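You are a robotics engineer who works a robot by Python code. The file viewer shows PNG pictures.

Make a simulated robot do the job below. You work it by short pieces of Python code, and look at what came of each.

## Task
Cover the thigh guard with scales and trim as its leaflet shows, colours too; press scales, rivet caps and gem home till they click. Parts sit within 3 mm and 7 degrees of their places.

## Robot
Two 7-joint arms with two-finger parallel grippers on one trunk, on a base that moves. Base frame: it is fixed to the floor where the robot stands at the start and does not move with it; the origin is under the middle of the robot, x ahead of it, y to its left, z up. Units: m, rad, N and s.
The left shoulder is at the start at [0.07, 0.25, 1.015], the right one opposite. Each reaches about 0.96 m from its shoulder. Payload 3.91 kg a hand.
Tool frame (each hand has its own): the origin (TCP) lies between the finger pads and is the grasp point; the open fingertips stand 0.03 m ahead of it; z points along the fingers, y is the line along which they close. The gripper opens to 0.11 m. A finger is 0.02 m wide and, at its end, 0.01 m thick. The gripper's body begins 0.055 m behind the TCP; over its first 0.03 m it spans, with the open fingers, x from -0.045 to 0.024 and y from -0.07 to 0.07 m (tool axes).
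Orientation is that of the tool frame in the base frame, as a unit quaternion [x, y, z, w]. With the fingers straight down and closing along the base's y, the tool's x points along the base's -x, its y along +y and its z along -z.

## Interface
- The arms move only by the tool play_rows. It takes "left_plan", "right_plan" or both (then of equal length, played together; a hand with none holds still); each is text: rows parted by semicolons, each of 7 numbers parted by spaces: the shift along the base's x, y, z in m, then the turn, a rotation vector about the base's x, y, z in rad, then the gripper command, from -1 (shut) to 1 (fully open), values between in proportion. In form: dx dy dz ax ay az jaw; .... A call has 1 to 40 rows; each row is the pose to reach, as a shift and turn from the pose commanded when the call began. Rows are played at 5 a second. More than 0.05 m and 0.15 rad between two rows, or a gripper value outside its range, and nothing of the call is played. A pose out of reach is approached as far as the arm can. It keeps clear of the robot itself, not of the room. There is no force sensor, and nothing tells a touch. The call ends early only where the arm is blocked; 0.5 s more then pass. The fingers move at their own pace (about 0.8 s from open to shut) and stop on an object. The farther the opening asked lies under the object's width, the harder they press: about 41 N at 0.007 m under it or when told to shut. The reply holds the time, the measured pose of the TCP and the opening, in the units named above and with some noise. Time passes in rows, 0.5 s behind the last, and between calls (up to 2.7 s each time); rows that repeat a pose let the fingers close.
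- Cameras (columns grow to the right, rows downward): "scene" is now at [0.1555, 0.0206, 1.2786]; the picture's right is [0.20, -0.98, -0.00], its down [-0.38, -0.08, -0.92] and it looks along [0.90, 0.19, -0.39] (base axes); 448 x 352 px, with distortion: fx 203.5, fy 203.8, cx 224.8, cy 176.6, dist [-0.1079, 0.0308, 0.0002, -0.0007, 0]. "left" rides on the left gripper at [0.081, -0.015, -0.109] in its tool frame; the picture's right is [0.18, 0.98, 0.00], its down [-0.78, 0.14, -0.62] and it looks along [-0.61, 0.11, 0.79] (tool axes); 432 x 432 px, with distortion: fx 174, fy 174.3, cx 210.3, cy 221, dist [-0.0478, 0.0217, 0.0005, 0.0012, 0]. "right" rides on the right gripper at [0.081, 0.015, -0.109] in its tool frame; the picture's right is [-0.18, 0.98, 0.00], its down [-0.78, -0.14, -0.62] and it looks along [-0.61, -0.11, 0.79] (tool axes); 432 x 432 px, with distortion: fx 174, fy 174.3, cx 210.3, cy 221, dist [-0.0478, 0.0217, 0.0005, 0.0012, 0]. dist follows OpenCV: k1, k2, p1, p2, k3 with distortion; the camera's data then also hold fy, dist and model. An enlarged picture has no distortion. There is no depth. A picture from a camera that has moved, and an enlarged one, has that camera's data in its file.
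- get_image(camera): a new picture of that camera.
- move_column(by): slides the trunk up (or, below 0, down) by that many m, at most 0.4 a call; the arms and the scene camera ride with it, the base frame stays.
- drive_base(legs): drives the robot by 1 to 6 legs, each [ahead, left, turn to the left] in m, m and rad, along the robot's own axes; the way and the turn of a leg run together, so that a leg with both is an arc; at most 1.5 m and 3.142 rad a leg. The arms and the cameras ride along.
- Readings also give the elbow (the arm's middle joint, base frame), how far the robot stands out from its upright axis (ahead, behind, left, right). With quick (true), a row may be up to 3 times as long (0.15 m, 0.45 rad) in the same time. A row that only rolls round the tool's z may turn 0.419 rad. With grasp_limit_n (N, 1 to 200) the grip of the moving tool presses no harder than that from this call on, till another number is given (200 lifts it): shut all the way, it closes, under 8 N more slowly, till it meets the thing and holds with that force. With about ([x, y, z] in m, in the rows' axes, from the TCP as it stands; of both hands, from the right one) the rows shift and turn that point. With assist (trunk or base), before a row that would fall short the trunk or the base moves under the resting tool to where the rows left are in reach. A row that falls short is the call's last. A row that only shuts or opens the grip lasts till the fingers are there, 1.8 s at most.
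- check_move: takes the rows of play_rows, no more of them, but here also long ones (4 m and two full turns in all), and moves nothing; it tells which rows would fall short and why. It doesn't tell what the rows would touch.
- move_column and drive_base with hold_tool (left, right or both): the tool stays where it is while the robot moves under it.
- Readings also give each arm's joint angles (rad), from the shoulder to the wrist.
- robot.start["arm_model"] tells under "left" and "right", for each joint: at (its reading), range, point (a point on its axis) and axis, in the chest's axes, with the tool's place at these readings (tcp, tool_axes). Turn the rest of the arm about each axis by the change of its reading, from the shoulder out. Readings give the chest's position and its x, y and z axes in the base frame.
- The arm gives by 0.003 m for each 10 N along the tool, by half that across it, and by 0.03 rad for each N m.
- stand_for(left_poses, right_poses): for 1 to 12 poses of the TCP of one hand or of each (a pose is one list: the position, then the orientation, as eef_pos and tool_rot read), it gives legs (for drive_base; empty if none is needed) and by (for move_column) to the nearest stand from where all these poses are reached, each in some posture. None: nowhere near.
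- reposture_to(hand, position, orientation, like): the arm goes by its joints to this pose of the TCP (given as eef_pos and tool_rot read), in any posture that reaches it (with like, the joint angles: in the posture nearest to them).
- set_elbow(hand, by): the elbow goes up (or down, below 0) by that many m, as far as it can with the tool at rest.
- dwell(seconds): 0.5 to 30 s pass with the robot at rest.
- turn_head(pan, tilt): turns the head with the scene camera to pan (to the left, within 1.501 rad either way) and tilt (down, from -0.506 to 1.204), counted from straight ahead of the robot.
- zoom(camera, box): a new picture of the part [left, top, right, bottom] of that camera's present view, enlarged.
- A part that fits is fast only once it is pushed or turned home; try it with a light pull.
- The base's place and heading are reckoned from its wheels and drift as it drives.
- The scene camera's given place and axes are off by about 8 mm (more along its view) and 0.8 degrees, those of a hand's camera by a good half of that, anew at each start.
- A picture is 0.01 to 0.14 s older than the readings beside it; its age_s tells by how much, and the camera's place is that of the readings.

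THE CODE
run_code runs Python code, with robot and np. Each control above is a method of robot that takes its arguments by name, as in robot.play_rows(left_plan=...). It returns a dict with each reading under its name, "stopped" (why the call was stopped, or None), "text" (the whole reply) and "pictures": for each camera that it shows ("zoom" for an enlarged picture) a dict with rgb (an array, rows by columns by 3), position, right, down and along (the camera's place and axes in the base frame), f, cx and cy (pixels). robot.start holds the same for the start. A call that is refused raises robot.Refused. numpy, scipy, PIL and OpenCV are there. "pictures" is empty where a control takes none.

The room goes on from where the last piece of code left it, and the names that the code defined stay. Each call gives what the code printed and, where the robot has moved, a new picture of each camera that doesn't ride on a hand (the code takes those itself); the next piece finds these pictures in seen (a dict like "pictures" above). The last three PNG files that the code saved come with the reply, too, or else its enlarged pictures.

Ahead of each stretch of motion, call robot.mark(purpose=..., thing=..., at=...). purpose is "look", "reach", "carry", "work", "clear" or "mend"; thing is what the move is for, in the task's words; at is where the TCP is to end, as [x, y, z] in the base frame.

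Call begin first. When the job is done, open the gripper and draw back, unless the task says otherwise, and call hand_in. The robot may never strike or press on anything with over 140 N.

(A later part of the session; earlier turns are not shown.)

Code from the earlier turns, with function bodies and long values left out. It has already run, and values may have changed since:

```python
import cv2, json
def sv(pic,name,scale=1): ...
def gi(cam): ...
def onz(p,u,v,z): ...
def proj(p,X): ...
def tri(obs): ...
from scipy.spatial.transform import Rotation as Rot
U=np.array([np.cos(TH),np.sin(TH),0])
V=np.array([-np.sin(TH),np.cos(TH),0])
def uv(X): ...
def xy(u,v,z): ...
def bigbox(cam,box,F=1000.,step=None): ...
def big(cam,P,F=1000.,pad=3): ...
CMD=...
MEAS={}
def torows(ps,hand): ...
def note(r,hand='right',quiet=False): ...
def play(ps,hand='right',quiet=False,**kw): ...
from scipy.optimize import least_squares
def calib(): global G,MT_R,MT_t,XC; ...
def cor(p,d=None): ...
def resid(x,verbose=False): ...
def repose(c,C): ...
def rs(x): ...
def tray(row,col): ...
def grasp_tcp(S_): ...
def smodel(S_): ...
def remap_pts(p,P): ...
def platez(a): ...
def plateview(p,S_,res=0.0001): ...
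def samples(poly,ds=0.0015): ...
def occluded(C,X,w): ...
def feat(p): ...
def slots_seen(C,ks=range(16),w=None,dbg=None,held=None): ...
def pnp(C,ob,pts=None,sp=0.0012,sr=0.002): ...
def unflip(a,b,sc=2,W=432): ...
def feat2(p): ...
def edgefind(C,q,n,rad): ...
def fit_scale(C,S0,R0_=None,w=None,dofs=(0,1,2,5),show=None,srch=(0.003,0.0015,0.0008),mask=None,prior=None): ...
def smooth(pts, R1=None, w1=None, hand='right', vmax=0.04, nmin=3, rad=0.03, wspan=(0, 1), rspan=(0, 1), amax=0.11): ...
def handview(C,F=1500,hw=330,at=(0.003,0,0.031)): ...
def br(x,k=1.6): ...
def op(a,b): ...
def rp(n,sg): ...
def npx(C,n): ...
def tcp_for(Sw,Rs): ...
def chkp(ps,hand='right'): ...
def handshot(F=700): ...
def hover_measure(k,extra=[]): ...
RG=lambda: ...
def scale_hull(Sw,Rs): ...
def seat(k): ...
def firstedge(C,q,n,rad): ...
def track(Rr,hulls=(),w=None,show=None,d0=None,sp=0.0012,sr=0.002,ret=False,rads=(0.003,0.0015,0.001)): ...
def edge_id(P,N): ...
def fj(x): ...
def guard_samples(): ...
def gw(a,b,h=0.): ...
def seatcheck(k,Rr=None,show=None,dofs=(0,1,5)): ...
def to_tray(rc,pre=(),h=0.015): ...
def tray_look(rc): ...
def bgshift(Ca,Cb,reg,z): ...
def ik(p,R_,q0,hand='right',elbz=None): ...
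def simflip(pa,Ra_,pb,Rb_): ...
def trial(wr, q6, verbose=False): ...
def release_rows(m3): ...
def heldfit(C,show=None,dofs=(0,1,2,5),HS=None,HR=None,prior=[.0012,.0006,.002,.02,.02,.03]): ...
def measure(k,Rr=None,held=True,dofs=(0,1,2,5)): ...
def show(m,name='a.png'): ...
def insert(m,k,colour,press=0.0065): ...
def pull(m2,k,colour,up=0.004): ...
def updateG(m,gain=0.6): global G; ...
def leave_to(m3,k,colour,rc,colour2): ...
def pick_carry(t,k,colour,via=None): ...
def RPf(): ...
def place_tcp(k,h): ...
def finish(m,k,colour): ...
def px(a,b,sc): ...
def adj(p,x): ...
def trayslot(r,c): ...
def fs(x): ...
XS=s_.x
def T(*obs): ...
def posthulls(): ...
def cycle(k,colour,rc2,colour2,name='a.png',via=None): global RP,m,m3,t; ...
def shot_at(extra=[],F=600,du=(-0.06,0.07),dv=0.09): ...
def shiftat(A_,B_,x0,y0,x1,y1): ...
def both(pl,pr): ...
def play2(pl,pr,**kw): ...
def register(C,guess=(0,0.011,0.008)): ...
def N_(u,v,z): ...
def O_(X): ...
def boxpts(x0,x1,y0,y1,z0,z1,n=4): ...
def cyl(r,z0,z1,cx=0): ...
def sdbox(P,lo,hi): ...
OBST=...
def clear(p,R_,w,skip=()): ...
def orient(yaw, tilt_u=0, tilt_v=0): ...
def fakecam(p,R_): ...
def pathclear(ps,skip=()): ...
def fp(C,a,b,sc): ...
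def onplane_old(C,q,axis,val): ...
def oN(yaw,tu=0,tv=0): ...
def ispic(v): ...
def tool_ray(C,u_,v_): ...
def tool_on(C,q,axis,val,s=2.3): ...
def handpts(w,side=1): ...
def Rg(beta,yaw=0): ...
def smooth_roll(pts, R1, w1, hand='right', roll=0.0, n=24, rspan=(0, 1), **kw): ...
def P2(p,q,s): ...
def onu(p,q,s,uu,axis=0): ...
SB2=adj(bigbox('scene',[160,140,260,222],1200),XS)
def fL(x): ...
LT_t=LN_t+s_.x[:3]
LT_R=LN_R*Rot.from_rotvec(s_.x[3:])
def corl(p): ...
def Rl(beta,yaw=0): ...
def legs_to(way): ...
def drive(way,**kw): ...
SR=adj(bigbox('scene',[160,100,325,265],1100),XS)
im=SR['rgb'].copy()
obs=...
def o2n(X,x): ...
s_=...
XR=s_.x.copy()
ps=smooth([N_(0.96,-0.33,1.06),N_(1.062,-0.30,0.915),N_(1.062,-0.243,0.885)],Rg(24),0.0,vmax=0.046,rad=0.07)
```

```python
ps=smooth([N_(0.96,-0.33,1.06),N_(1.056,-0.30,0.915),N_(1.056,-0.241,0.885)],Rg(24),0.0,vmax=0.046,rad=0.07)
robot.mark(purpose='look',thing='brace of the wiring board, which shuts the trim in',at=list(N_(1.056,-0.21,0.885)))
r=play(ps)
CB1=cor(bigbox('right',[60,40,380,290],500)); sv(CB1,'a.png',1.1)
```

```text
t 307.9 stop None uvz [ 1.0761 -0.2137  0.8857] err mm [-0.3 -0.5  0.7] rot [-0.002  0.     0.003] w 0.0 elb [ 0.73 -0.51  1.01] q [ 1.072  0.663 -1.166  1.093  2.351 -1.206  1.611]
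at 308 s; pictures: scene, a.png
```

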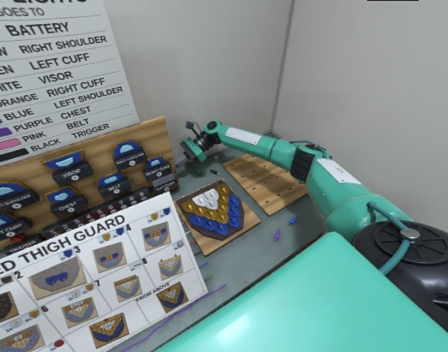

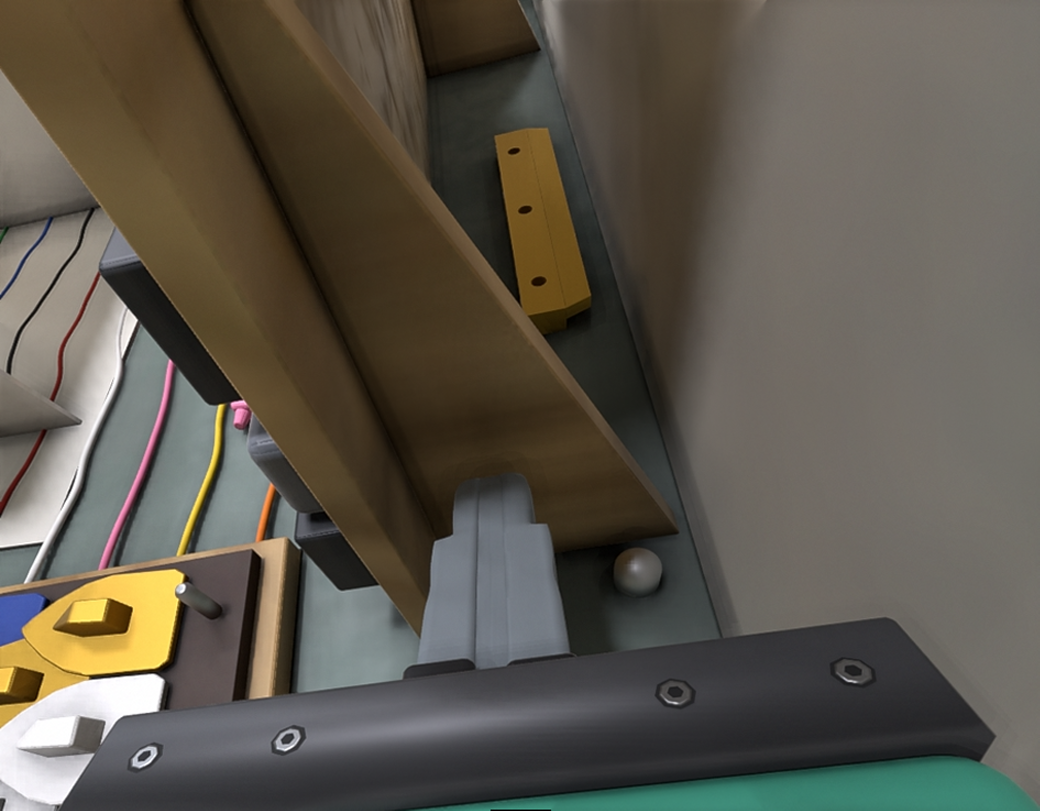

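```python
CT1=cor(big('right',np.array([N_(1.07,-0.06,0.79),N_(1.125,-0.06,0.79),N_(1.07,0.17,0.82),N_(1.125,0.17,0.82)]),F=1044)); sv(CT1,'a.png',2)
def oz(C,q,s,z): return O_(onz(*P2(C,q,s),z))
for nm,q,z in [('brace tip outer',(678,533),0.798),('brace foot',(560,551),0.798),('cap2',(637,572),0.806),('wall',(719,637),0.798),('wall',(570,130),0.798),('left brace tip',(540,50),0.798),('left brace root',(428,77),0.798),('h1',(538,282),0.808),('h2',(525,209),0.808),('h3',(514,151),0.808),('post base',(217,612),0.8214)]: print(nm,oz(CB1,q,1.1,z))
for q in [(678,533),(560,350),(430,185),(293,0)]: print('slope',onplane_old(CB1,P2(CB1,q,1.1)[1:],1,-0.187))
print(O_(CB1['tp']),O_(CB1['position']))
```

```text
brace tip outer [ 1.1244 -0.1866  0.798 ]
brace foot [ 1.0749 -0.1867  0.798 ]
cap2 [ 1.1031 -0.2062  0.806 ]
wall [ 1.1285 -0.2343  0.798 ]
wall [1.1283 0.1563 0.798 ]
left brace tip [1.1232 0.2945 0.798 ]
left brace root [1.0276 0.2967 0.798 ]
h1 [ 1.0858 -0.0194  0.808 ]
h2 [1.0862 0.053  0.808 ]
h3 [1.0862 0.1233 0.808 ]
post base [ 0.9352 -0.2051  0.8214]
slope [ 1.1242 -0.187   0.7987]
slope [ 1.0803 -0.187   0.9003]
slope [ 1.0569 -0.187   0.9448]
slope [ 1.0429 -0.187   0.9737]
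[ 1.0568 -0.241   0.8851] [ 1.0692 -0.3088  1.0018]
at 308 s; pictures: a.png
```

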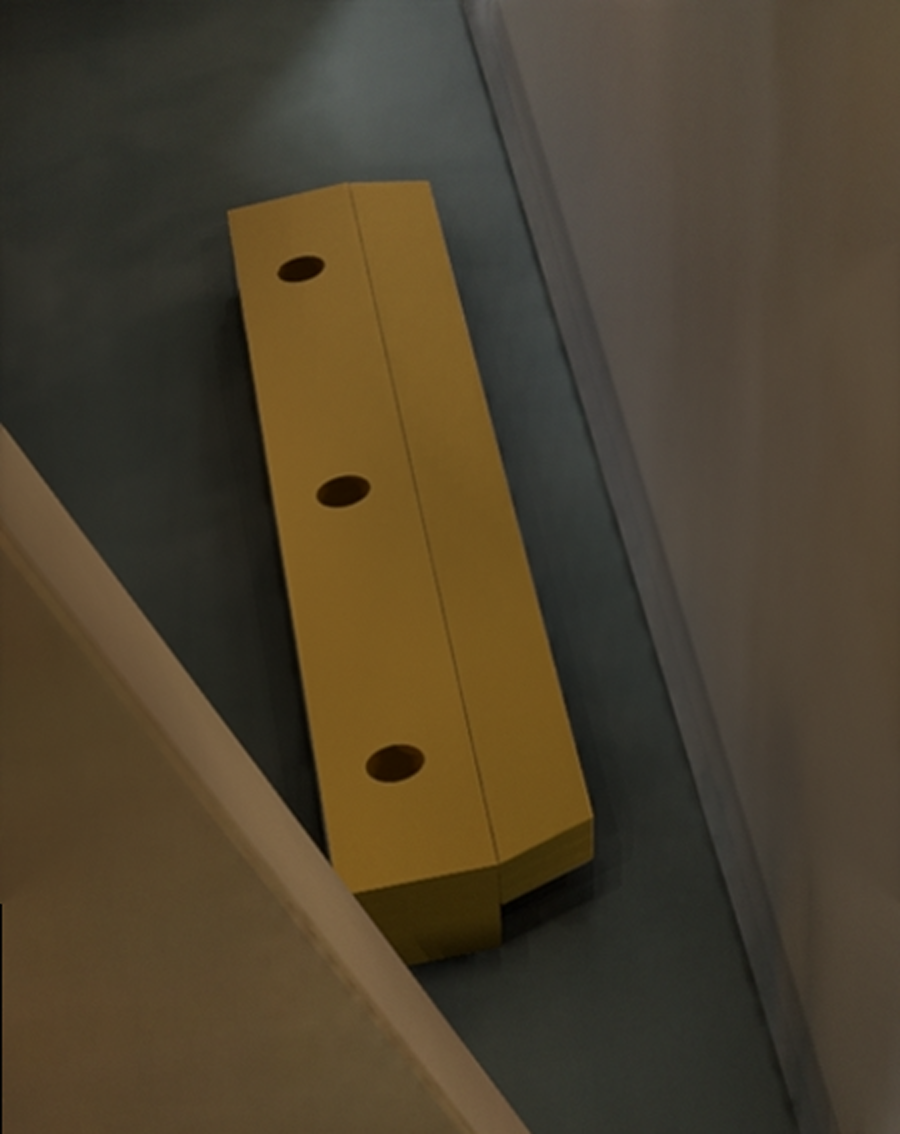

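```python
for nm,q in [('farL',(228,211)),('farM',(349,183)),('farR',(430,181)),('nearR',(592,819)),('nearM',(497,865)),('nearL',(356,893)),('h1',(395,763)),('h1l',(366,767)),('h1r',(424,759)),('h2',(343,491)),('h3',(301,268))]: print(nm,oz(CT1,q,2,0.808))
vM=oz(CT1,(497,865),2,0.808)[1]
for q in [(497,865),(499,905),(500,945)]: print(onplane_old(CT1,P2(CT1,q,2)[1:],1,vM))
p0=CMD['right']['p'].copy(); dv=N_(1.056,-0.213,0.885)-N_(1.056,-0.241,0.885)
robot.mark(purpose='look',thing='brace of the wiring board, touched lightly',at=list(p0+dv))
r=play(smooth([p0+dv],None,0.0,vmax=0.012,nmin=5))
CB2=cor(bigbox('right',[150,150,280,280],600)); sv(CB2,'b.png',1.5); print(O_(CB2['tp']),O_(MEAS['right']['p']),O_(CMD['right']['p']))
```

```text
farL [1.075  0.1492 0.808 ]
farM [1.0974 0.149  0.808 ]
farR [1.1116 0.1429 0.808 ]
nearR [ 1.1115 -0.0399  0.808 ]
nearM [ 1.0974 -0.0456  0.808 ]
nearL [ 1.0776 -0.0456  0.808 ]
h1 [ 1.0863 -0.0189  0.808 ]
h1l [ 1.082  -0.0185  0.808 ]
h1r [ 1.0904 -0.0194  0.808 ]
h2 [1.0861 0.0523 0.808 ]
h3 [1.0861 0.1234 0.808 ]
[ 1.0974 -0.0456  0.808 ]
[ 1.0974 -0.0456  0.8017]
[ 1.0973 -0.0456  0.7952]
t 309.2 stop None uvz [ 1.0773 -0.1923  0.8846] err mm [ 1.9 -7.2 -0.4] rot [-0.004  0.     0.001] w 0.0 elb [ 0.74 -0.5   1.01] q [ 1.07   0.639 -1.169  1.114  2.328 -1.171  1.641]
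[ 1.0561 -0.2217  0.8837] [ 1.0576 -0.2202  0.8846] [ 1.056 -0.213  0.885]
at 309 s; pictures: scene, b.png
```

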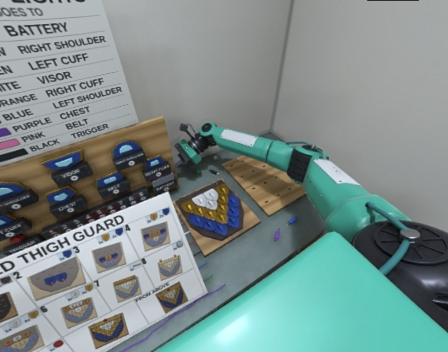

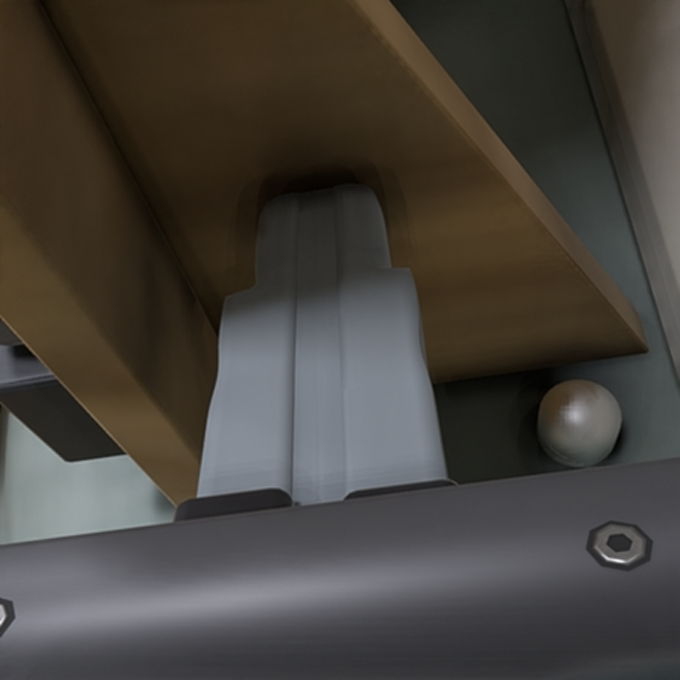

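```python
ps=smooth([N_(1.057,-0.232,0.89),N_(1.063,-0.232,0.985),N_(1.063,-0.213,0.985)],None,0.0,vmax=0.03,rad=0.012)
print(len(ps),pathclear(ps))
robot.mark(purpose='look',thing='notch above the brace, the way out for the trim',at=list(ps[-1][0]))
r=play(ps)
CB3=cor(bigbox('right',[60,10,380,290],500)); sv(CB3,'a.png',1.0); print(O_(CB3['tp']),O_(MEAS['right']['p']))
```

```text
8 (('body/wall', 0.008499999999999841), 6)
t 311.3 stop None uvz [ 1.0811 -0.1866  0.9836] err mm [-1.2 -1.7 -1.4] rot [-0.004  0.001  0.005] w 0.0 elb [ 0.75 -0.51  1.05] q [ 1.213  0.682 -1.182  1.206  2.353 -1.187  1.801]
[ 1.0626 -0.2147  0.9845] [ 1.0617 -0.2147  0.9836]
at 311 s; pictures: scene, a.png
```

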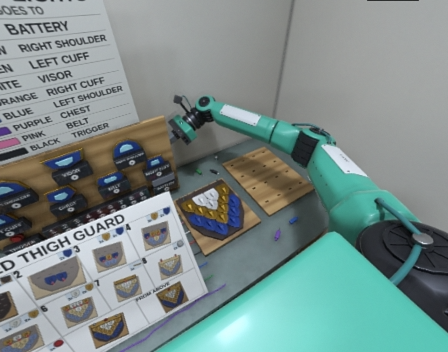

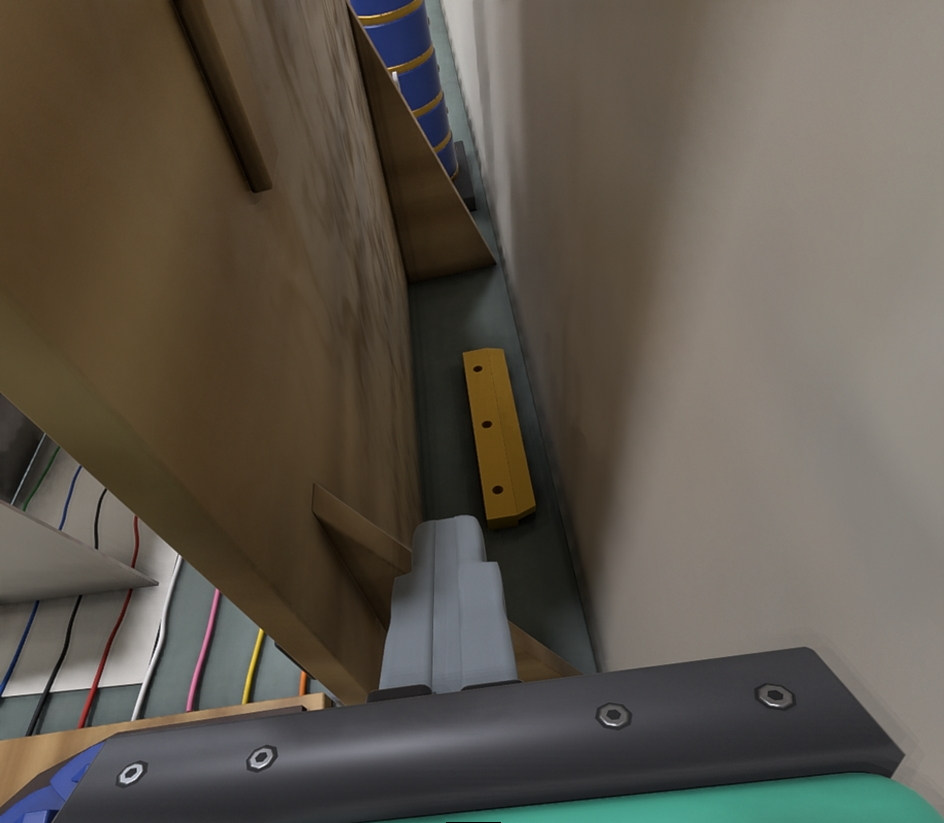

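```python
CB4=cor(bigbox('right',[120,0,300,130],900)); sv(CB4,'c.png',1.0)
robot.mark(purpose='look',thing='left end of the wiring board')
r=robot.turn_head(pan=0.45,tilt=0.40); note(r,quiet=True)
SG=adj(bigbox('scene',[110,60,300,290],900),XS); sv(SG,'a.png',1.1)
```

```text
at 313 s; pictures: scene, c.png, a.png
```

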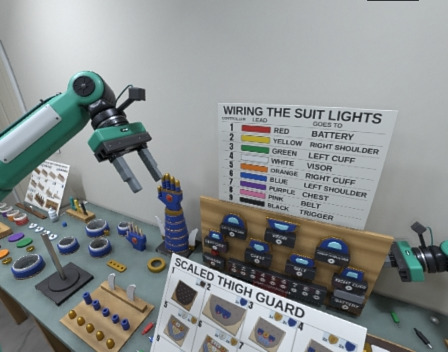

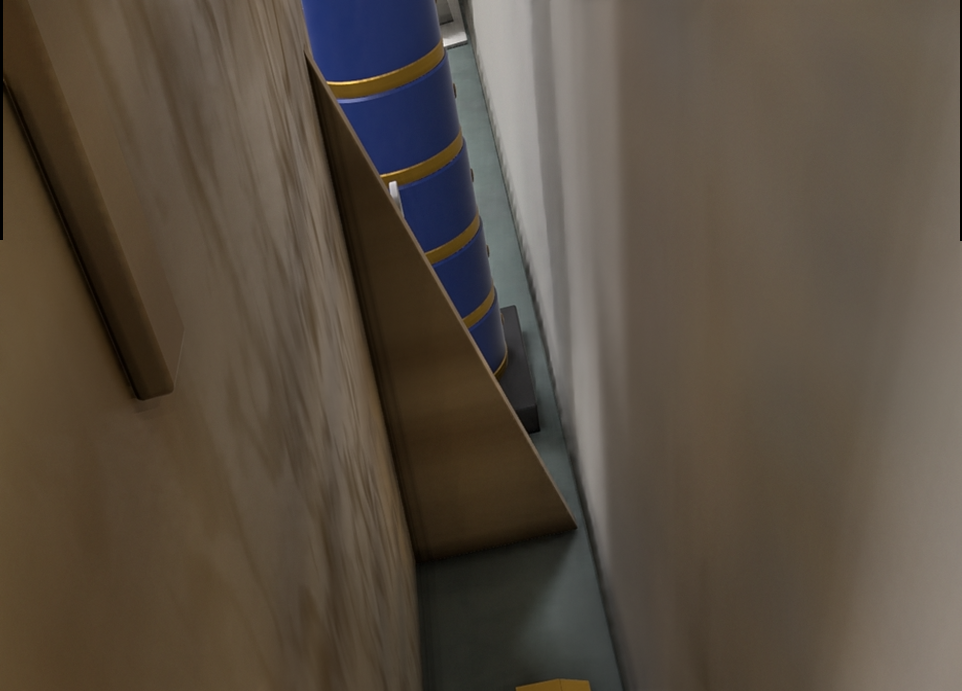

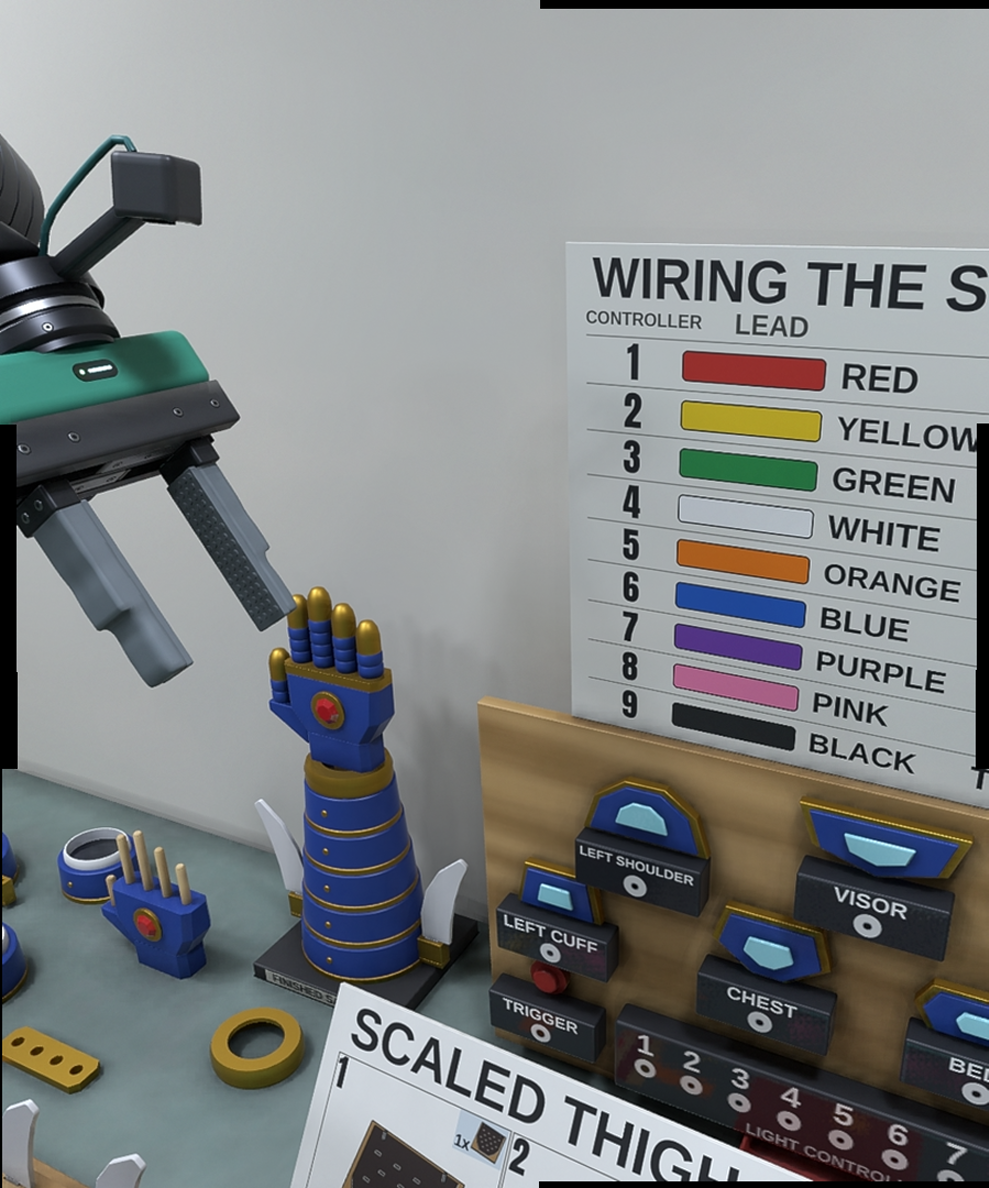

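```python
def op(C,q,s,axis,val): return onplane_old(C,P2(C,q,s)[1:],axis,val)
print('board TL',op(SG,(479,703),1.1,0,1.0157),'poster BL',op(SG,(573,716),1.1,0,1.023),'poster TL',op(SG,(567,242),1.1,0,1.023))
for q in [(254,976),(254,962),(477,920),(477,935)]: print('gbase',oz(SG,q,1.1,0.798),oz(SG,q,1.1,0.812))
print('from hand',oz(CB4,(540,431),1,0.798),oz(CB4,(517,306),1,0.812),oz(CB4,(577,527),1,0.798),oz(CB4,(418,560),1,0.798),op(CB4,(305,53),1,0,1.0275))
print('post',op(CB4,(138,399),1,0,1.0275))
vp=op(CB4,(138,399),1,0,1.0275)[1]; print(op(CB4,(173,392),1,1,vp))
for uu in (1.05,1.06):
  for nm,q in [('mid finger top',(319,587)),('little top',(368,620)),('ring top',(343,603)),('hand R',(391,675)),('wrist R',(391,760)),('fin top',(465,860)),('thumb',(277,648))]: print(uu,nm,op(SG,q,1.1,0,uu))
SG2=adj(bigbox('scene',[290,90,448,290],900),XS); sv(SG2,'a.png',0.7)
```

```text
board TL [1.0157 0.3341 1.1023] poster BL [1.023  0.2653 1.1044] poster TL [1.023  0.2671 1.4034]
gbase [0.9867 0.5582 0.798 ] [0.9758 0.546  0.812 ]
gbase [1.     0.5703 0.798 ] [0.9887 0.5577 0.812 ]
gbase [1.1303 0.4195 0.798 ] [1.1161 0.4103 0.812 ]
gbase [1.1126 0.4089 0.798 ] [1.0989 0.3999 0.812 ]
from hand [1.1141 0.4168 0.798 ] [1.1143 0.565  0.812 ] [1.1238 0.2975 0.798 ] [1.0274 0.2999 0.798 ] [1.0275 0.2889 0.9993]
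post [ 1.0275 -0.1208  1.0463]
[ 1.0327 -0.1208  1.0461]
1.05 mid finger top [1.05   0.494  1.1499]
1.05 little top [1.05   0.4503 1.1303]
1.05 ring top [1.05   0.4724 1.1404]
1.05 hand R [1.05   0.4333 1.0876]
1.05 wrist R [1.05   0.4403 1.0106]
1.05 fin top [1.05   0.3757 0.9345]
1.05 thumb [1.05   0.5441 1.0887]
1.06 mid finger top [1.06   0.5027 1.1449]
1.06 little top [1.06   0.4583 1.125 ]
1.06 ring top [1.06   0.4808 1.1352]
1.06 hand R [1.06   0.4409 1.0815]
1.06 wrist R [1.06   0.4481 1.0031]
1.06 fin top [1.06   0.3823 0.9256]
1.06 thumb [1.06   0.5538 1.0826]
at 313 s; pictures: a.png
```

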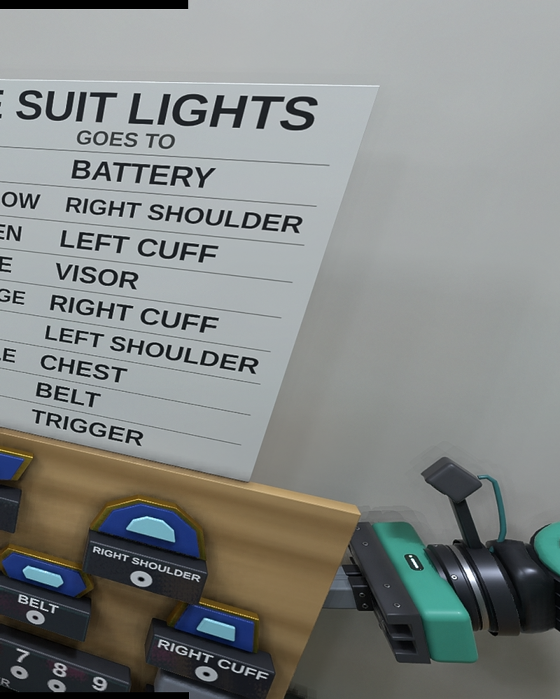

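```python
print('poster BR',op(SG2,(250,481),0.7,0,1.023),'TR',op(SG2,(379,86),0.7,0,1.023),'board TR',op(SG2,(358,514),0.7,0,1.0157))
def intool(C,p,R_):
    q=dict(C); M=R_.inv().as_matrix(); q.update(position=M@(np.array(C['position'])-p),right=M@C['right'],down=M@C['down'],along=M@C['along']); return q
V1=intool(SG,MEAS['left']['p'],MEAS['left']['R'])
V2=intool(SB2,xy(0.8694,1.522,0.930),orient(np.pi/2+0.026))
V3=intool(SG2,MEAS['right']['p'],MEAS['right']['R'])
# align each view on the rail's screws
def align(Vw,pts,qs,s):
    qs=(np.array(qs)+.5)/s-.5
    s_=least_squares(lambda x:np.r_[(proj(Vw,np.array(pts)+x)-qs).ravel(),x/0.004],np.zeros(3),x_scale=1e-3); print(s_.x,np.abs(s_.fun).max())
    q=dict(Vw); q['position']=Vw['position']-s_.x; return q
scr=[[0.0217,y,-0.0627] for y in(-0.0475,-0.026,0.026,0.0475)]
V1=align(V1,scr,[(215,403),(177,412),(73,437),(24,449)],1.1)
V2=align(V2,scr,[(570,127),(537,152),(454,216),(416,243)],1.7)
for nm,a_,b_ in [('bracket root',(62,268),(523,33)),('bracket end',(128,214),(632,58)),('box centre',(156,188),(669,73))]:
    print(nm,tri([P2(V1,a_,1.1),P2(V2,b_,1.7)]))
def camhull(side,a=0.015,d0=0.0,d1=0.028):
    Rm=(MT_R if side>0 else LT_R); t=(MT_t if side>0 else LT_t)
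    return np.array([t+Rm.apply([i*a,j*a,-k]) for i in(-1,1) for j in(-1,1) for k in(d0,d1)])
ims=[]
for Vw,side,box,s in [(V1,-1,(0,100,260,440),1.1),(V2,-1,(420,0,780,200),1.7),(V3,1,(330,430,560,680),0.7)]:
    k=3.0; im=cv2.resize(Vw['rgb'],None,fx=k,fy=k,interpolation=cv2.INTER_CUBIC)
    for q in proj(Vw,camhull(side)): cv2.circle(im,(int((q[0]+.5)*k),int((q[1]+.5)*k)),3,(255,0,0),-1)
    b=[int(x/s*k) for x in box]; c_=im[b[1]:b[3],b[0]:b[2]]; ims.append(cv2.resize(c_,None,fx=500/c_.shape[0],fy=500/c_.shape[0]))
sv(np.hstack(ims),'a.png',0.9); print(np.round(camhull(1),3))
```

```text
poster BR [ 1.023  -0.1538  1.1069] TR [ 1.023  -0.1512  1.4057] board TR [ 1.0157 -0.2217  1.1039]
[-0.0068 -0.006  -0.0025] 1.7029691838287107
[ 0.0004 -0.0031  0.003 ] 1.1102269708313486
bracket root (array([ 0.0333, -0.0045, -0.1258]), [6.864616988199631e-05, 6.864616988198717e-05])
bracket end (array([ 0.0718, -0.0127, -0.124 ]), [0.0009327894138481549, 0.0009327894138482061])
box centre (array([ 0.0878, -0.0137, -0.1231]), [0.00047203446279135924, 0.0004720344627913138])
[[ 0.093 -0.001 -0.1  ]
 [ 0.11   0.002 -0.122]
 [ 0.07  -0.005 -0.119]
 [ 0.087 -0.002 -0.141]
 [ 0.088  0.029 -0.1  ]
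 [ 0.105  0.032 -0.123]
 [ 0.065  0.025 -0.119]
 [ 0.082  0.028 -0.141]]
at 313 s; pictures: a.png
```

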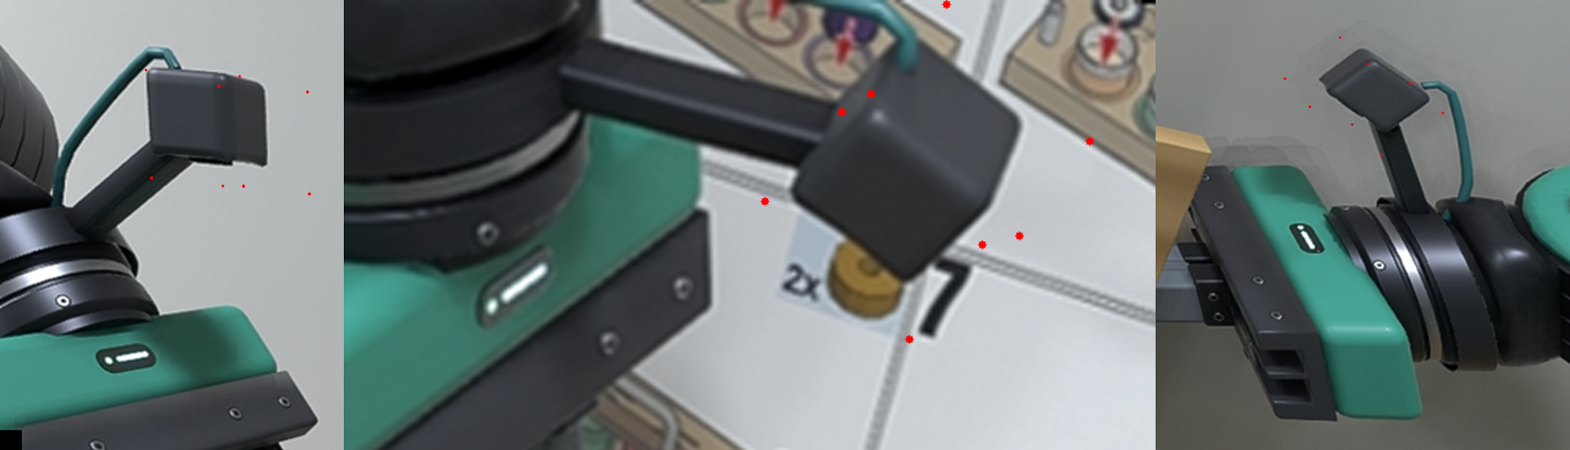

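```python
OBST['poster']=([1.022,-0.153,1.1],[1.033,0.267,1.405]); OBST['board']=([1.0155,-0.222,0.79],[1.0277,0.338,1.104])
OBST['gaunt']=([0.99,0.42,0.79],[1.115,0.57,1.09]); OBST['gaunt2']=([1.03,0.435,1.09],[1.075,0.55,1.152]); OBST['fin']=([1.04,0.37,0.79],[1.07,0.43,0.937])
OBST['leaflet']=([0.74,-0.14,0.79],[0.80,0.30,1.055]); OBST['leaflet2']=([0.62,-0.14,0.79],[0.78,0.30,0.98])
def handpts(w,side=1):
    fg=np.vstack([boxpts(-.01,.01,s*w/2,s*(w/2+.0095),0.0,0.03,3) for s in(-1,1)]+[boxpts(-.0105,.0105,s*w/2,s*(w/2+.0155),-0.042,0.0,3) for s in(-1,1)]+[boxpts(-.013,.013,s*(w/2-.002),s*(w/2+.018),-0.055,-0.042,3) for s in(-1,1)])
    br=np.vstack([np.array([0.033,side*0.005,-0.125])*(1-t)+np.array([0.072,side*0.013,-0.124])*t+np.array([[0,a,b] for a in(-.006,.006) for b in(-.006,.006)]) for t in np.linspace(0,1,9)])
    return dict(finger=fg,body=np.vstack([boxpts(-.023,.023,-.0565,.0565,-.075,-.055,13),boxpts(-.024,.024,-.054,.054,-.103,-.075,7),boxpts(-.046,-.02,-.025,.025,-.1,-.055,3)]),cam=np.vstack([boxpts(.070,.106,side*-.001,side*.029,-.14,-.106,4),br]),neck=cyl(.039,-.17,-.103),
                wrist=np.array([[0,0,-0.193]])+0.05*Rot.random(80,random_state=1).apply([1,0,0]))
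def clear(p,R_,w,skip=(),side=1):
    out={}
    for k,L_ in handpts(w,side).items():
        P=Oall(p+R_.apply(L_))
        for nm,(lo,hi) in OBST.items():
            if (k,nm) not in skip: out[k+'/'+nm]=float(sdbox(P,lo,hi).min())
        out[k+'/brace']=float(sdbrace(P).min())
    return sorted(out.items(),key=lambda kv:kv[1])
def Oall(X):
    pv=xy(0.85,-0.45,0); X=pv+Rot.from_rotvec([0,0,-XR[2]]).apply(np.atleast_2d(X)-pv-xy(XR[0],XR[1],0)); return np.c_[X@U,X@V,X[:,2]]
def sdbrace(P):
    sl=((P[:,0]-1.1248)*0.2+(P[:,2]-0.800)*0.0975)/np.hypot(0.2,0.0975); d=[]
    for v0,v1 in((-0.189,-0.176),(0.293,0.306)):
        q=np.c_[sl,np.maximum(v0-P[:,1],P[:,1]-v1),1.0275-P[:,0]]
        d.append(np.linalg.norm(np.maximum(q,0),axis=1)+np.minimum(q.max(1),0))
    return np.minimum(*d)
def pathclear(ps,skip=(),side=1):
    w_=[(clear(p,R_,max(w,0.0),skip,side)[0],i) for i,(p,R_,w) in enumerate(ps)]; return min(w_,key=lambda x:x[0][1])
ps=smooth([N_(1.055,-0.31,0.995),N_(0.88,-0.407,0.93),N_(0.879,-0.407,0.8325)],Rg(90),0.08,vmax=0.045,rad=0.06,rspan=(0.1,0.8),wspan=(0.35,0.7))
print(len(ps),pathclear(ps[:-3]),pathclear(ps)); print(robot.check_move(right_plan=torows(ps,'right'))['text'])
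```

```text
23 (('finger/brace', 0.008047361802245651), 0) (('finger/table', 0.0044999999999997264), 22)
every row is in reach
at 313 s; pictures: scene
```

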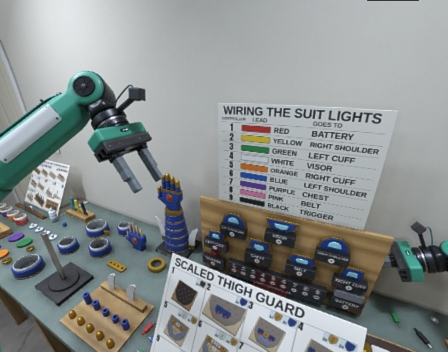

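```python
from scipy.optimize import minimize
TL,TS,TT=0.307,0.236,0.0125
def traymodel(ov=0.024,kap=np.radians(39),ax=0.):
    A=np.array([ax,0,0.03-ov]); el=np.array([np.sin(kap),0,np.cos(kap)]); es=np.array([-np.cos(kap),0,np.sin(kap)])
    return dict(A=A,D=A+TL*el,B=A+TS*es,C=A+TL*el+TS*es,el=el,es=es)
def traypts(T,n=60):
    t=np.linspace(0,1,n)[:,None]; E=np.vstack([T[a]*(1-t)+T[b]*t for a,b in('AD','DC','CB','BA')])
    return np.vstack([E+[0,s*TT/2,0] for s in(-1,1)])
def trayclear(p,R_,T,n=60):
    P=Oall(p+R_.apply(traypts(T,n))); out={nm:float(sdbox(P,lo,hi).min()) for nm,(lo,hi) in OBST.items()}; out['brace']=float(sdbrace(P).min())
    return out
def Rt(beta,lean,yaw): # beta deg; lean: bottom toward the wall; yaw: far end toward the wall
    Rz=Rot.from_rotvec([0,0,XR[2]]); return Rot.from_rotvec([0,0,-yaw])*Rot.from_rotvec(-Rz.apply(V)*lean)*Rg(beta)
def poseC(Cuvz,x,T):
    R_=Rt(x[0],x[1],x[2]); return N_(*Cuvz)-R_.apply(T['C']),R_
def score(Cuvz,x,T):
    p,R_=poseC(Cuvz,x,T); tc=trayclear(p,R_,T,200); tc.pop('table'); hc=dict(clear(p,R_,TT)); al={**{'T/'+k:v for k,v in tc.items()},**hc}
    return al
def best(Cuvz,x0,T):
    def f_(x):
        d=np.array(list(score(Cuvz,[x[0]*10,x[1]/10,x[2]/10],T).values())); return np.log(np.exp(-d/0.0015).sum())*0.0015+0.0002*(x[1]**2+x[2]**2)
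    s_=minimize(f_,[x0[0]/10,x0[1]*10,x0[2]*10],method='Nelder-Mead',options=dict(xatol=0.01,fatol=1e-5,initial_simplex=np.array([x0[0]/10,x0[1]*10,x0[2]*10])+np.vstack([np.zeros(3),np.eye(3)*0.2]))); return np.array([s_.x[0]*10,s_.x[1]/10,s_.x[2]/10])
T0=traymodel()
x=np.array([75,0.07,0.]); q=np.array([1.7,0.7,-1.3,1.0,2.2,-1.8,2.1])
Cs=[(1.092,v,0.801) for v in(-0.06,0.0,0.05,0.10)]+[(1.092,0.281-0.192*np.cos(t)+0.012*(1-np.sin(t)),0.798+0.192*np.sin(t)-0.006) for t in np.radians([20,45,65,80,87])]
for C_ in Cs:
    x=best(C_,x,T0); p,R_=poseC(C_,x,T0); sc=sorted(score(C_,x,T0).items(),key=lambda kv:kv[1])[:4]; q,e=ik(p,R_,q)
    print(np.round(C_,3),np.round(x,3),'TCP',np.round(O_(p),3),[(k,round(v*1e3,1)) for k,v in sc],np.round(q,2),round(e,3))
```

```text
[ 1.092 -0.06   0.801] [75.956  0.102 -0.116] TCP [ 1.066 -0.169  1.178] [('T/brace', 6.6), ('body/wall', 6.9), ('cam/poster', 7.8), ('body/poster', 10.4)] [ 1.82  0.42 -1.46  1.14  1.83 -1.63  2.2 ] 0.0
[1.092 0.    0.801] [75.478  0.106 -0.099] TCP [ 1.063 -0.111  1.177] [('body/poster', -5.5), ('neck/poster', -2.4), ('wrist/poster', -1.3), ('finger/poster', 0.1)] [ 1.82  0.33 -1.46  1.12  1.83 -1.6   2.28] 0.0
[1.092 0.05  0.801] [76.485  0.085 -0.078] TCP [ 1.068 -0.054  1.18 ] [('body/poster', -5.5), ('neck/poster', -4.8), ('wrist/poster', -2.8), ('body/wall', 5.5)] [ 1.83  0.19 -1.47  1.    1.83 -1.61  2.32] 0.0
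[1.092 0.1   0.801] [78.679  0.075 -0.041] TCP [1.067 0.012 1.183] [('body/poster', -5.5), ('neck/poster', -4.8), ('wrist/poster', -2.9), ('finger/poster', 5.4)] [ 1.86  0.01 -1.49  0.84  1.82 -1.63  2.37] 0.0
[1.092 0.108 0.858] [79.66   0.073 -0.045] TCP [1.068 0.027 1.242] [('body/poster', -5.5), ('neck/poster', -3.9), ('wrist/poster', -2.0), ('finger/poster', 6.1)] [ 1.94 -0.11 -1.48  0.61  1.84 -1.73  2.29] 0.0
[1.092 0.149 0.928] [78.537  0.059  0.012] TCP [1.068 0.061 1.31 ] [('body/poster', -3.9), ('neck/poster', 1.1), ('body/wall', 6.6), ('finger/poster', 7.8)] [ 2.04 -0.37 -1.25  0.1   1.63 -1.8   2.14] 0.073
[1.092 0.201 0.966] [90.025  0.063  0.   ] TCP [1.067 0.191 1.358] [('body/poster', 5.7), ('finger/poster', 6.9), ('body/wall', 8.0), ('wrist/wall', 23.2)] [ 2.14 -0.4  -1.57  0.33  1.9  -1.43  2.35] 0.575
[1.092 0.248 0.981] [87.11   0.067  0.003] TCP [1.066 0.218 1.372] [('finger/poster', 9.0), ('body/wall', 9.5), ('T/gaunt2', 11.5), ('body/poster', 18.4)] [ 2.15 -0.4  -1.57  0.36  1.95 -1.33  2.4 ] 0.646
[1.092 0.271 0.984] [84.547  0.06   0.066] TCP [1.065 0.226 1.373] [('body/wall', 8.6), ('finger/poster', 8.7), ('T/gaunt2', 11.4), ('body/poster', 17.2)] [ 2.14 -0.4  -1.57  0.36  1.97 -1.3   2.47] 0.644
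at 313 s; pictures: none, as the robot has not moved
```

```python
def best2(Cuvz,T):
    sv_=OBST['poster']; OBST['poster']=([0.95,-0.153,1.1],[1.033,0.267,1.6])
    g=[(min(score(Cuvz,[b,0.08,y],T).values()),b,y) for b in range(0,82,3) for y in(-0.06,0.0)]; _,b,y=max(g)
    OBST['poster']=sv_
    return best(Cuvz,[b,0.08,y],T)
q=np.array([1.7,0.7,-1.3,1.0,2.2,-1.8,2.1])
for C_ in Cs:
    x=best2(C_,T0); p,R_=poseC(C_,x,T0); sc=sorted(score(C_,x,T0).items(),key=lambda kv:kv[1])[:4]; q,e=ik(p,R_,q)
    print(np.round(C_,3),np.round(x,3),'TCP',np.round(O_(p),3),[(k,round(v*1e3,1)) for k,v in sc],np.round(q,2),round(e,3))
```

```text
[ 1.092 -0.06   0.801] [75.968  0.101 -0.116] TCP [ 1.066 -0.169  1.178] [('T/brace', 6.6), ('body/wall', 6.8), ('cam/poster', 7.8), ('body/poster', 10.3)] [ 1.82  0.42 -1.46  1.14  1.83 -1.63  2.2 ] 0.0
[1.092 0.    0.801] [67.41   0.109 -0.076] TCP [ 1.065 -0.163  1.158] [('body/wall', 8.1), ('T/brace', 8.8), ('cam/poster', 9.5), ('finger/poster', 9.6)] [ 1.75  0.47 -1.41  1.19  1.88 -1.53  2.23] 0.0
[1.092 0.05  0.801] [60.421  0.123 -0.073] TCP [ 1.066 -0.155  1.135] [('body/wall', 7.6), ('T/brace', 8.4), ('cam/poster', 8.5), ('finger/poster', 9.6)] [ 1.67  0.51 -1.37  1.23  1.91 -1.43  2.21] 0.0
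[1.092 0.1   0.801] [53.528  0.147 -0.083] TCP [ 1.067 -0.144  1.108] [('body/wall', 5.9), ('cam/poster', 6.9), ('T/brace', 7.0), ('body/poster', 8.5)] [ 1.59  0.53 -1.33  1.27  1.95 -1.33  2.15] 0.0
[1.092 0.108 0.858] [49.935  0.102 -0.01 ] TCP [ 1.065 -0.152  1.151] [('finger/poster', 9.3), ('body/wall', 9.3), ('T/brace', 11.5), ('cam/poster', 13.8)] [ 1.63  0.54 -1.3   1.25  2.   -1.35  2.23] 0.0
[1.092 0.149 0.928] [34.594  0.045  0.065] TCP [ 1.061 -0.179  1.143] [('finger/poster', 14.6), ('body/wall', 15.0), ('T/brace', 18.1), ('T/poster', 23.5)] [ 1.49  0.65 -1.19  1.3   2.15 -1.23  2.2 ] 0.0
[1.092 0.201 0.966] [27.185  0.032  0.061] TCP [ 1.065 -0.152  1.137] [('finger/poster', 10.2), ('body/wall', 10.5), ('body/board', 18.3), ('finger/board', 25.5)] [ 1.42  0.61 -1.14  1.29  2.21 -1.15  2.16] 0.0
[1.092 0.248 0.981] [21.432  0.023  0.058] TCP [ 1.067 -0.121  1.116] [('finger/poster', 7.6), ('body/wall', 7.7), ('body/poster', 8.1), ('body/board', 9.2)] [ 1.35  0.57 -1.11  1.29  2.24 -1.07  2.11] 0.0
[1.092 0.271 0.984] [20.349  0.021  0.058] TCP [ 1.068 -0.1    1.111] [('body/poster', -3.5), ('body/board', 3.8), ('body/wall', 7.0), ('finger/poster', 7.4)] [ 1.34  0.53 -1.11  1.29  2.23 -1.04  2.11] 0.0
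at 313 s; pictures: none, as the robot has not moved
```

```python
robot.mark(purpose='reach',thing='empty scale tray, to be used as a lever for the trim',at=list(ps[-1][0]))
r=robot.turn_head(pan=-0.65,tilt=0.85); note(r,quiet=True)
r=play(ps)
ST0=adj(bigbox('scene',[170,110,320,260],900),XS); sv(ST0,'a.png',1.1)
CT0=cor(gi('right')); sv(CT0,'b.png',2); print(O_(CT0['tp']))
```

```text
t 319.6 stop None uvz [ 0.9042 -0.386   0.8332] err mm [-1.2 -0.6  0.7] rot [-0.007  0.002 -0.007] w 0.0792 elb [ 0.64 -0.63  1.11] q [ 1.326  1.105 -1.623  1.859  1.381 -1.349  2.339]
[ 0.8784 -0.4079  0.8329]
at 320 s; pictures: scene, a.png, b.png
```

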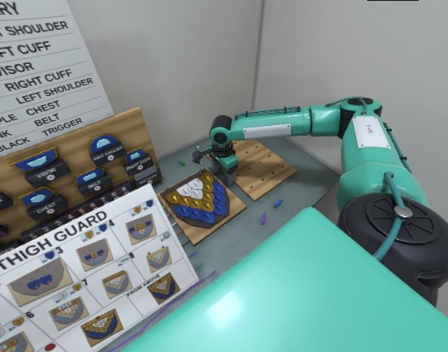

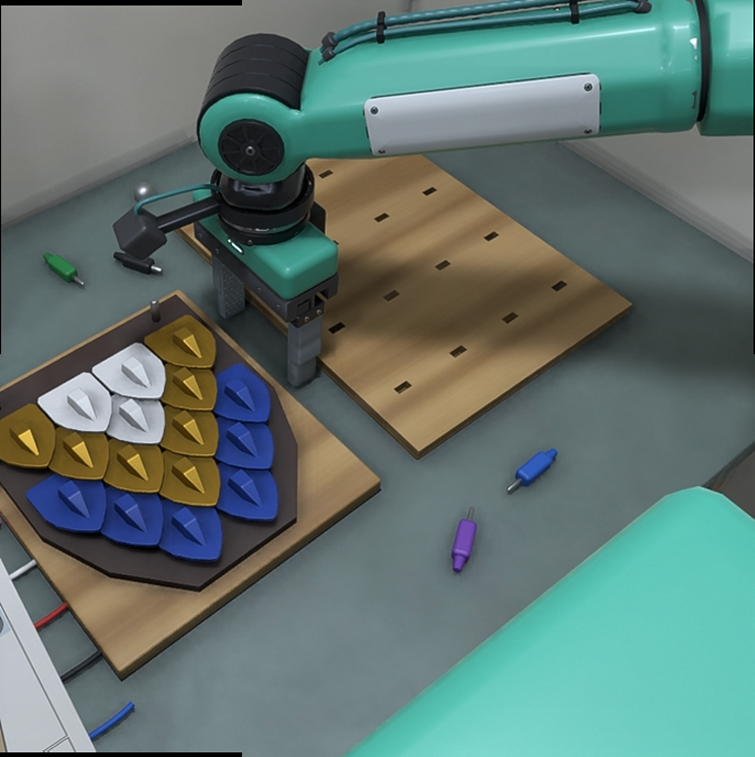

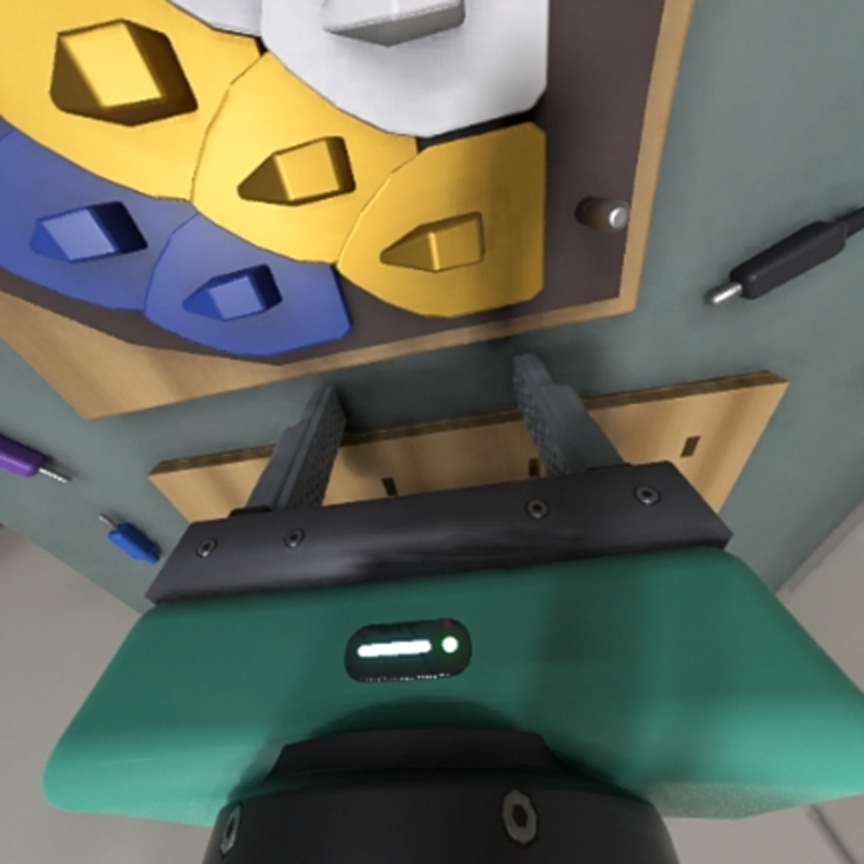

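```python
print(oz(CT0,(150,474),2,0.811),oz(CT0,(788,381),2,0.811),oz(CT0,(770,371),2,0.798))
robot.mark(purpose='work',thing='empty scale tray, slid to the right',at=list(N_(0.879,-0.52,0.8325)))
r=play(smooth([N_(0.879,-0.422,0.8325)],None,0.08,vmax=0.01,nmin=4))
ST1=adj(bigbox('scene',[170,110,320,260],900),XS); sv(ST1,'a.png',1.1)
print(O_(MEAS['right']['p']))
```

```text
[ 0.727  -0.4248  0.811 ] [ 1.0341 -0.4272  0.811 ] [ 1.0377 -0.4297  0.798 ]
t 320.6 stop None uvz [ 0.9047 -0.4002  0.8322] err mm [-1.2  0.1 -0.3] rot [-0.006  0.005 -0.005] w 0.0792 elb [ 0.63 -0.63  1.11] q [ 1.321  1.127 -1.618  1.847  1.388 -1.342  2.302]
[ 0.8778 -0.4219  0.8322]
at 321 s; pictures: scene, a.png
```

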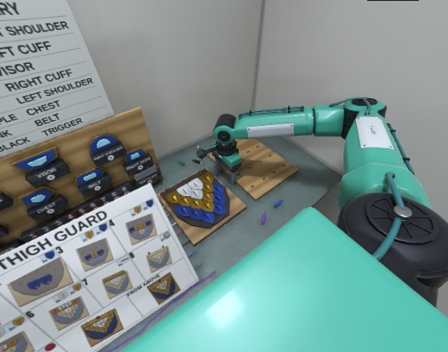

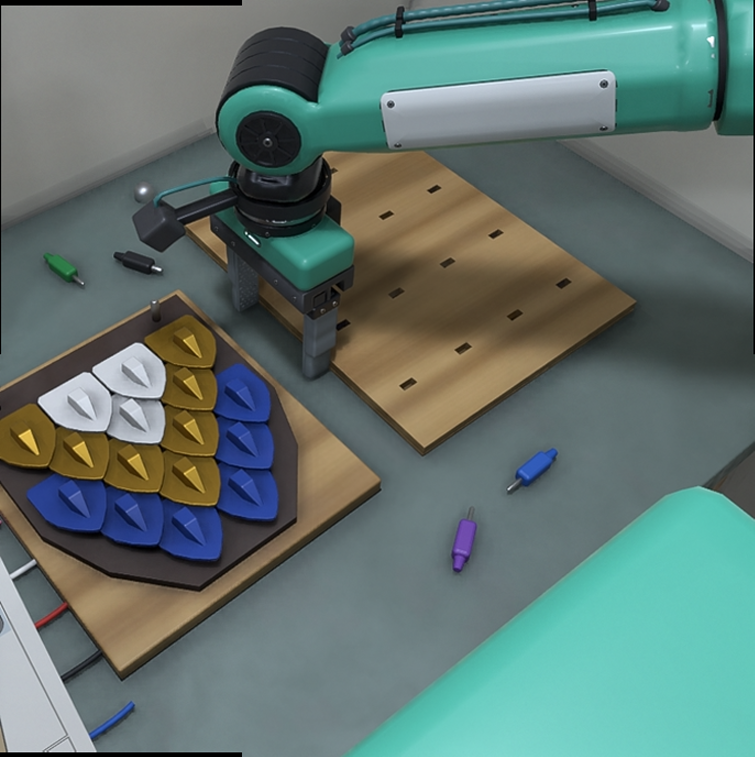

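```python
TRAY_HOME=dict(FL=(0.7258,-0.4256),BL=(1.0325,-0.4265),BR=(1.0327,-0.6622),FR=(0.7242,-0.6614))
def chain(segs,hand='right'):
    c0=CMD[hand]; out=[]
    for s in segs:
        ps=s() if callable(s) else s
        out+=ps; CMD[hand]=dict(p=ps[-1][0].copy(),R=ps[-1][1],w=ps[-1][2])
    CMD[hand]=c0; return out
Rp=oN(-np.pi/2,0.12,0)
ps=chain([lambda:smooth([N_(0.879,-0.514,0.8325)],None,0.08,vmax=0.025),
          lambda:smooth([N_(0.879,-0.508,0.872),N_(1.045,-0.642,0.872),N_(1.045,-0.642,0.833)],Rp,0.0,vmax=0.045,rad=0.028,wspan=(0.2,0.7),rspan=(0.15,0.9))])
ps2=chain([ps,lambda:smooth([N_(0.865,-0.642,0.833)],None,0.0,vmax=0.025)])
print(len(ps),len(ps2),pathclear(ps2,skip=[('finger','table')])); print(robot.check_move(right_plan=torows(ps2,'right'))['text'])
```

```text
18 30 (('body/wall', 0.03349048347514716), 16)
every row is in reach
at 321 s; pictures: scene
```

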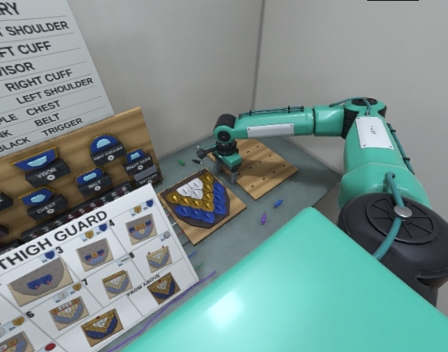

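```python
ps=chain([lambda:smooth([N_(0.879,-0.514,0.8325)],None,0.08,vmax=0.025),
          lambda:smooth([N_(0.879,-0.508,0.875),N_(1.051,-0.642,0.875),N_(1.051,-0.642,0.833)],Rp,0.0,vmax=0.04,rad=0.028,wspan=(0.2,0.7),rspan=(0.15,0.9))])
r=play(ps)
ST1=adj(bigbox('scene',[190,110,350,260],900),XS); sv(ST1,'a.png',1.1)
```

```text
t 324.9 stop None uvz [ 1.0861 -0.6132  0.8312] err mm [ 0.5  0.9 -1.8] rot [-0.002  0.006 -0.004] w 0.0 elb [ 0.7  -0.58  1.1 ] q [ 1.335  0.908 -1.543  0.857  1.573 -1.237  1.503]
at 325 s; pictures: scene, a.png
```

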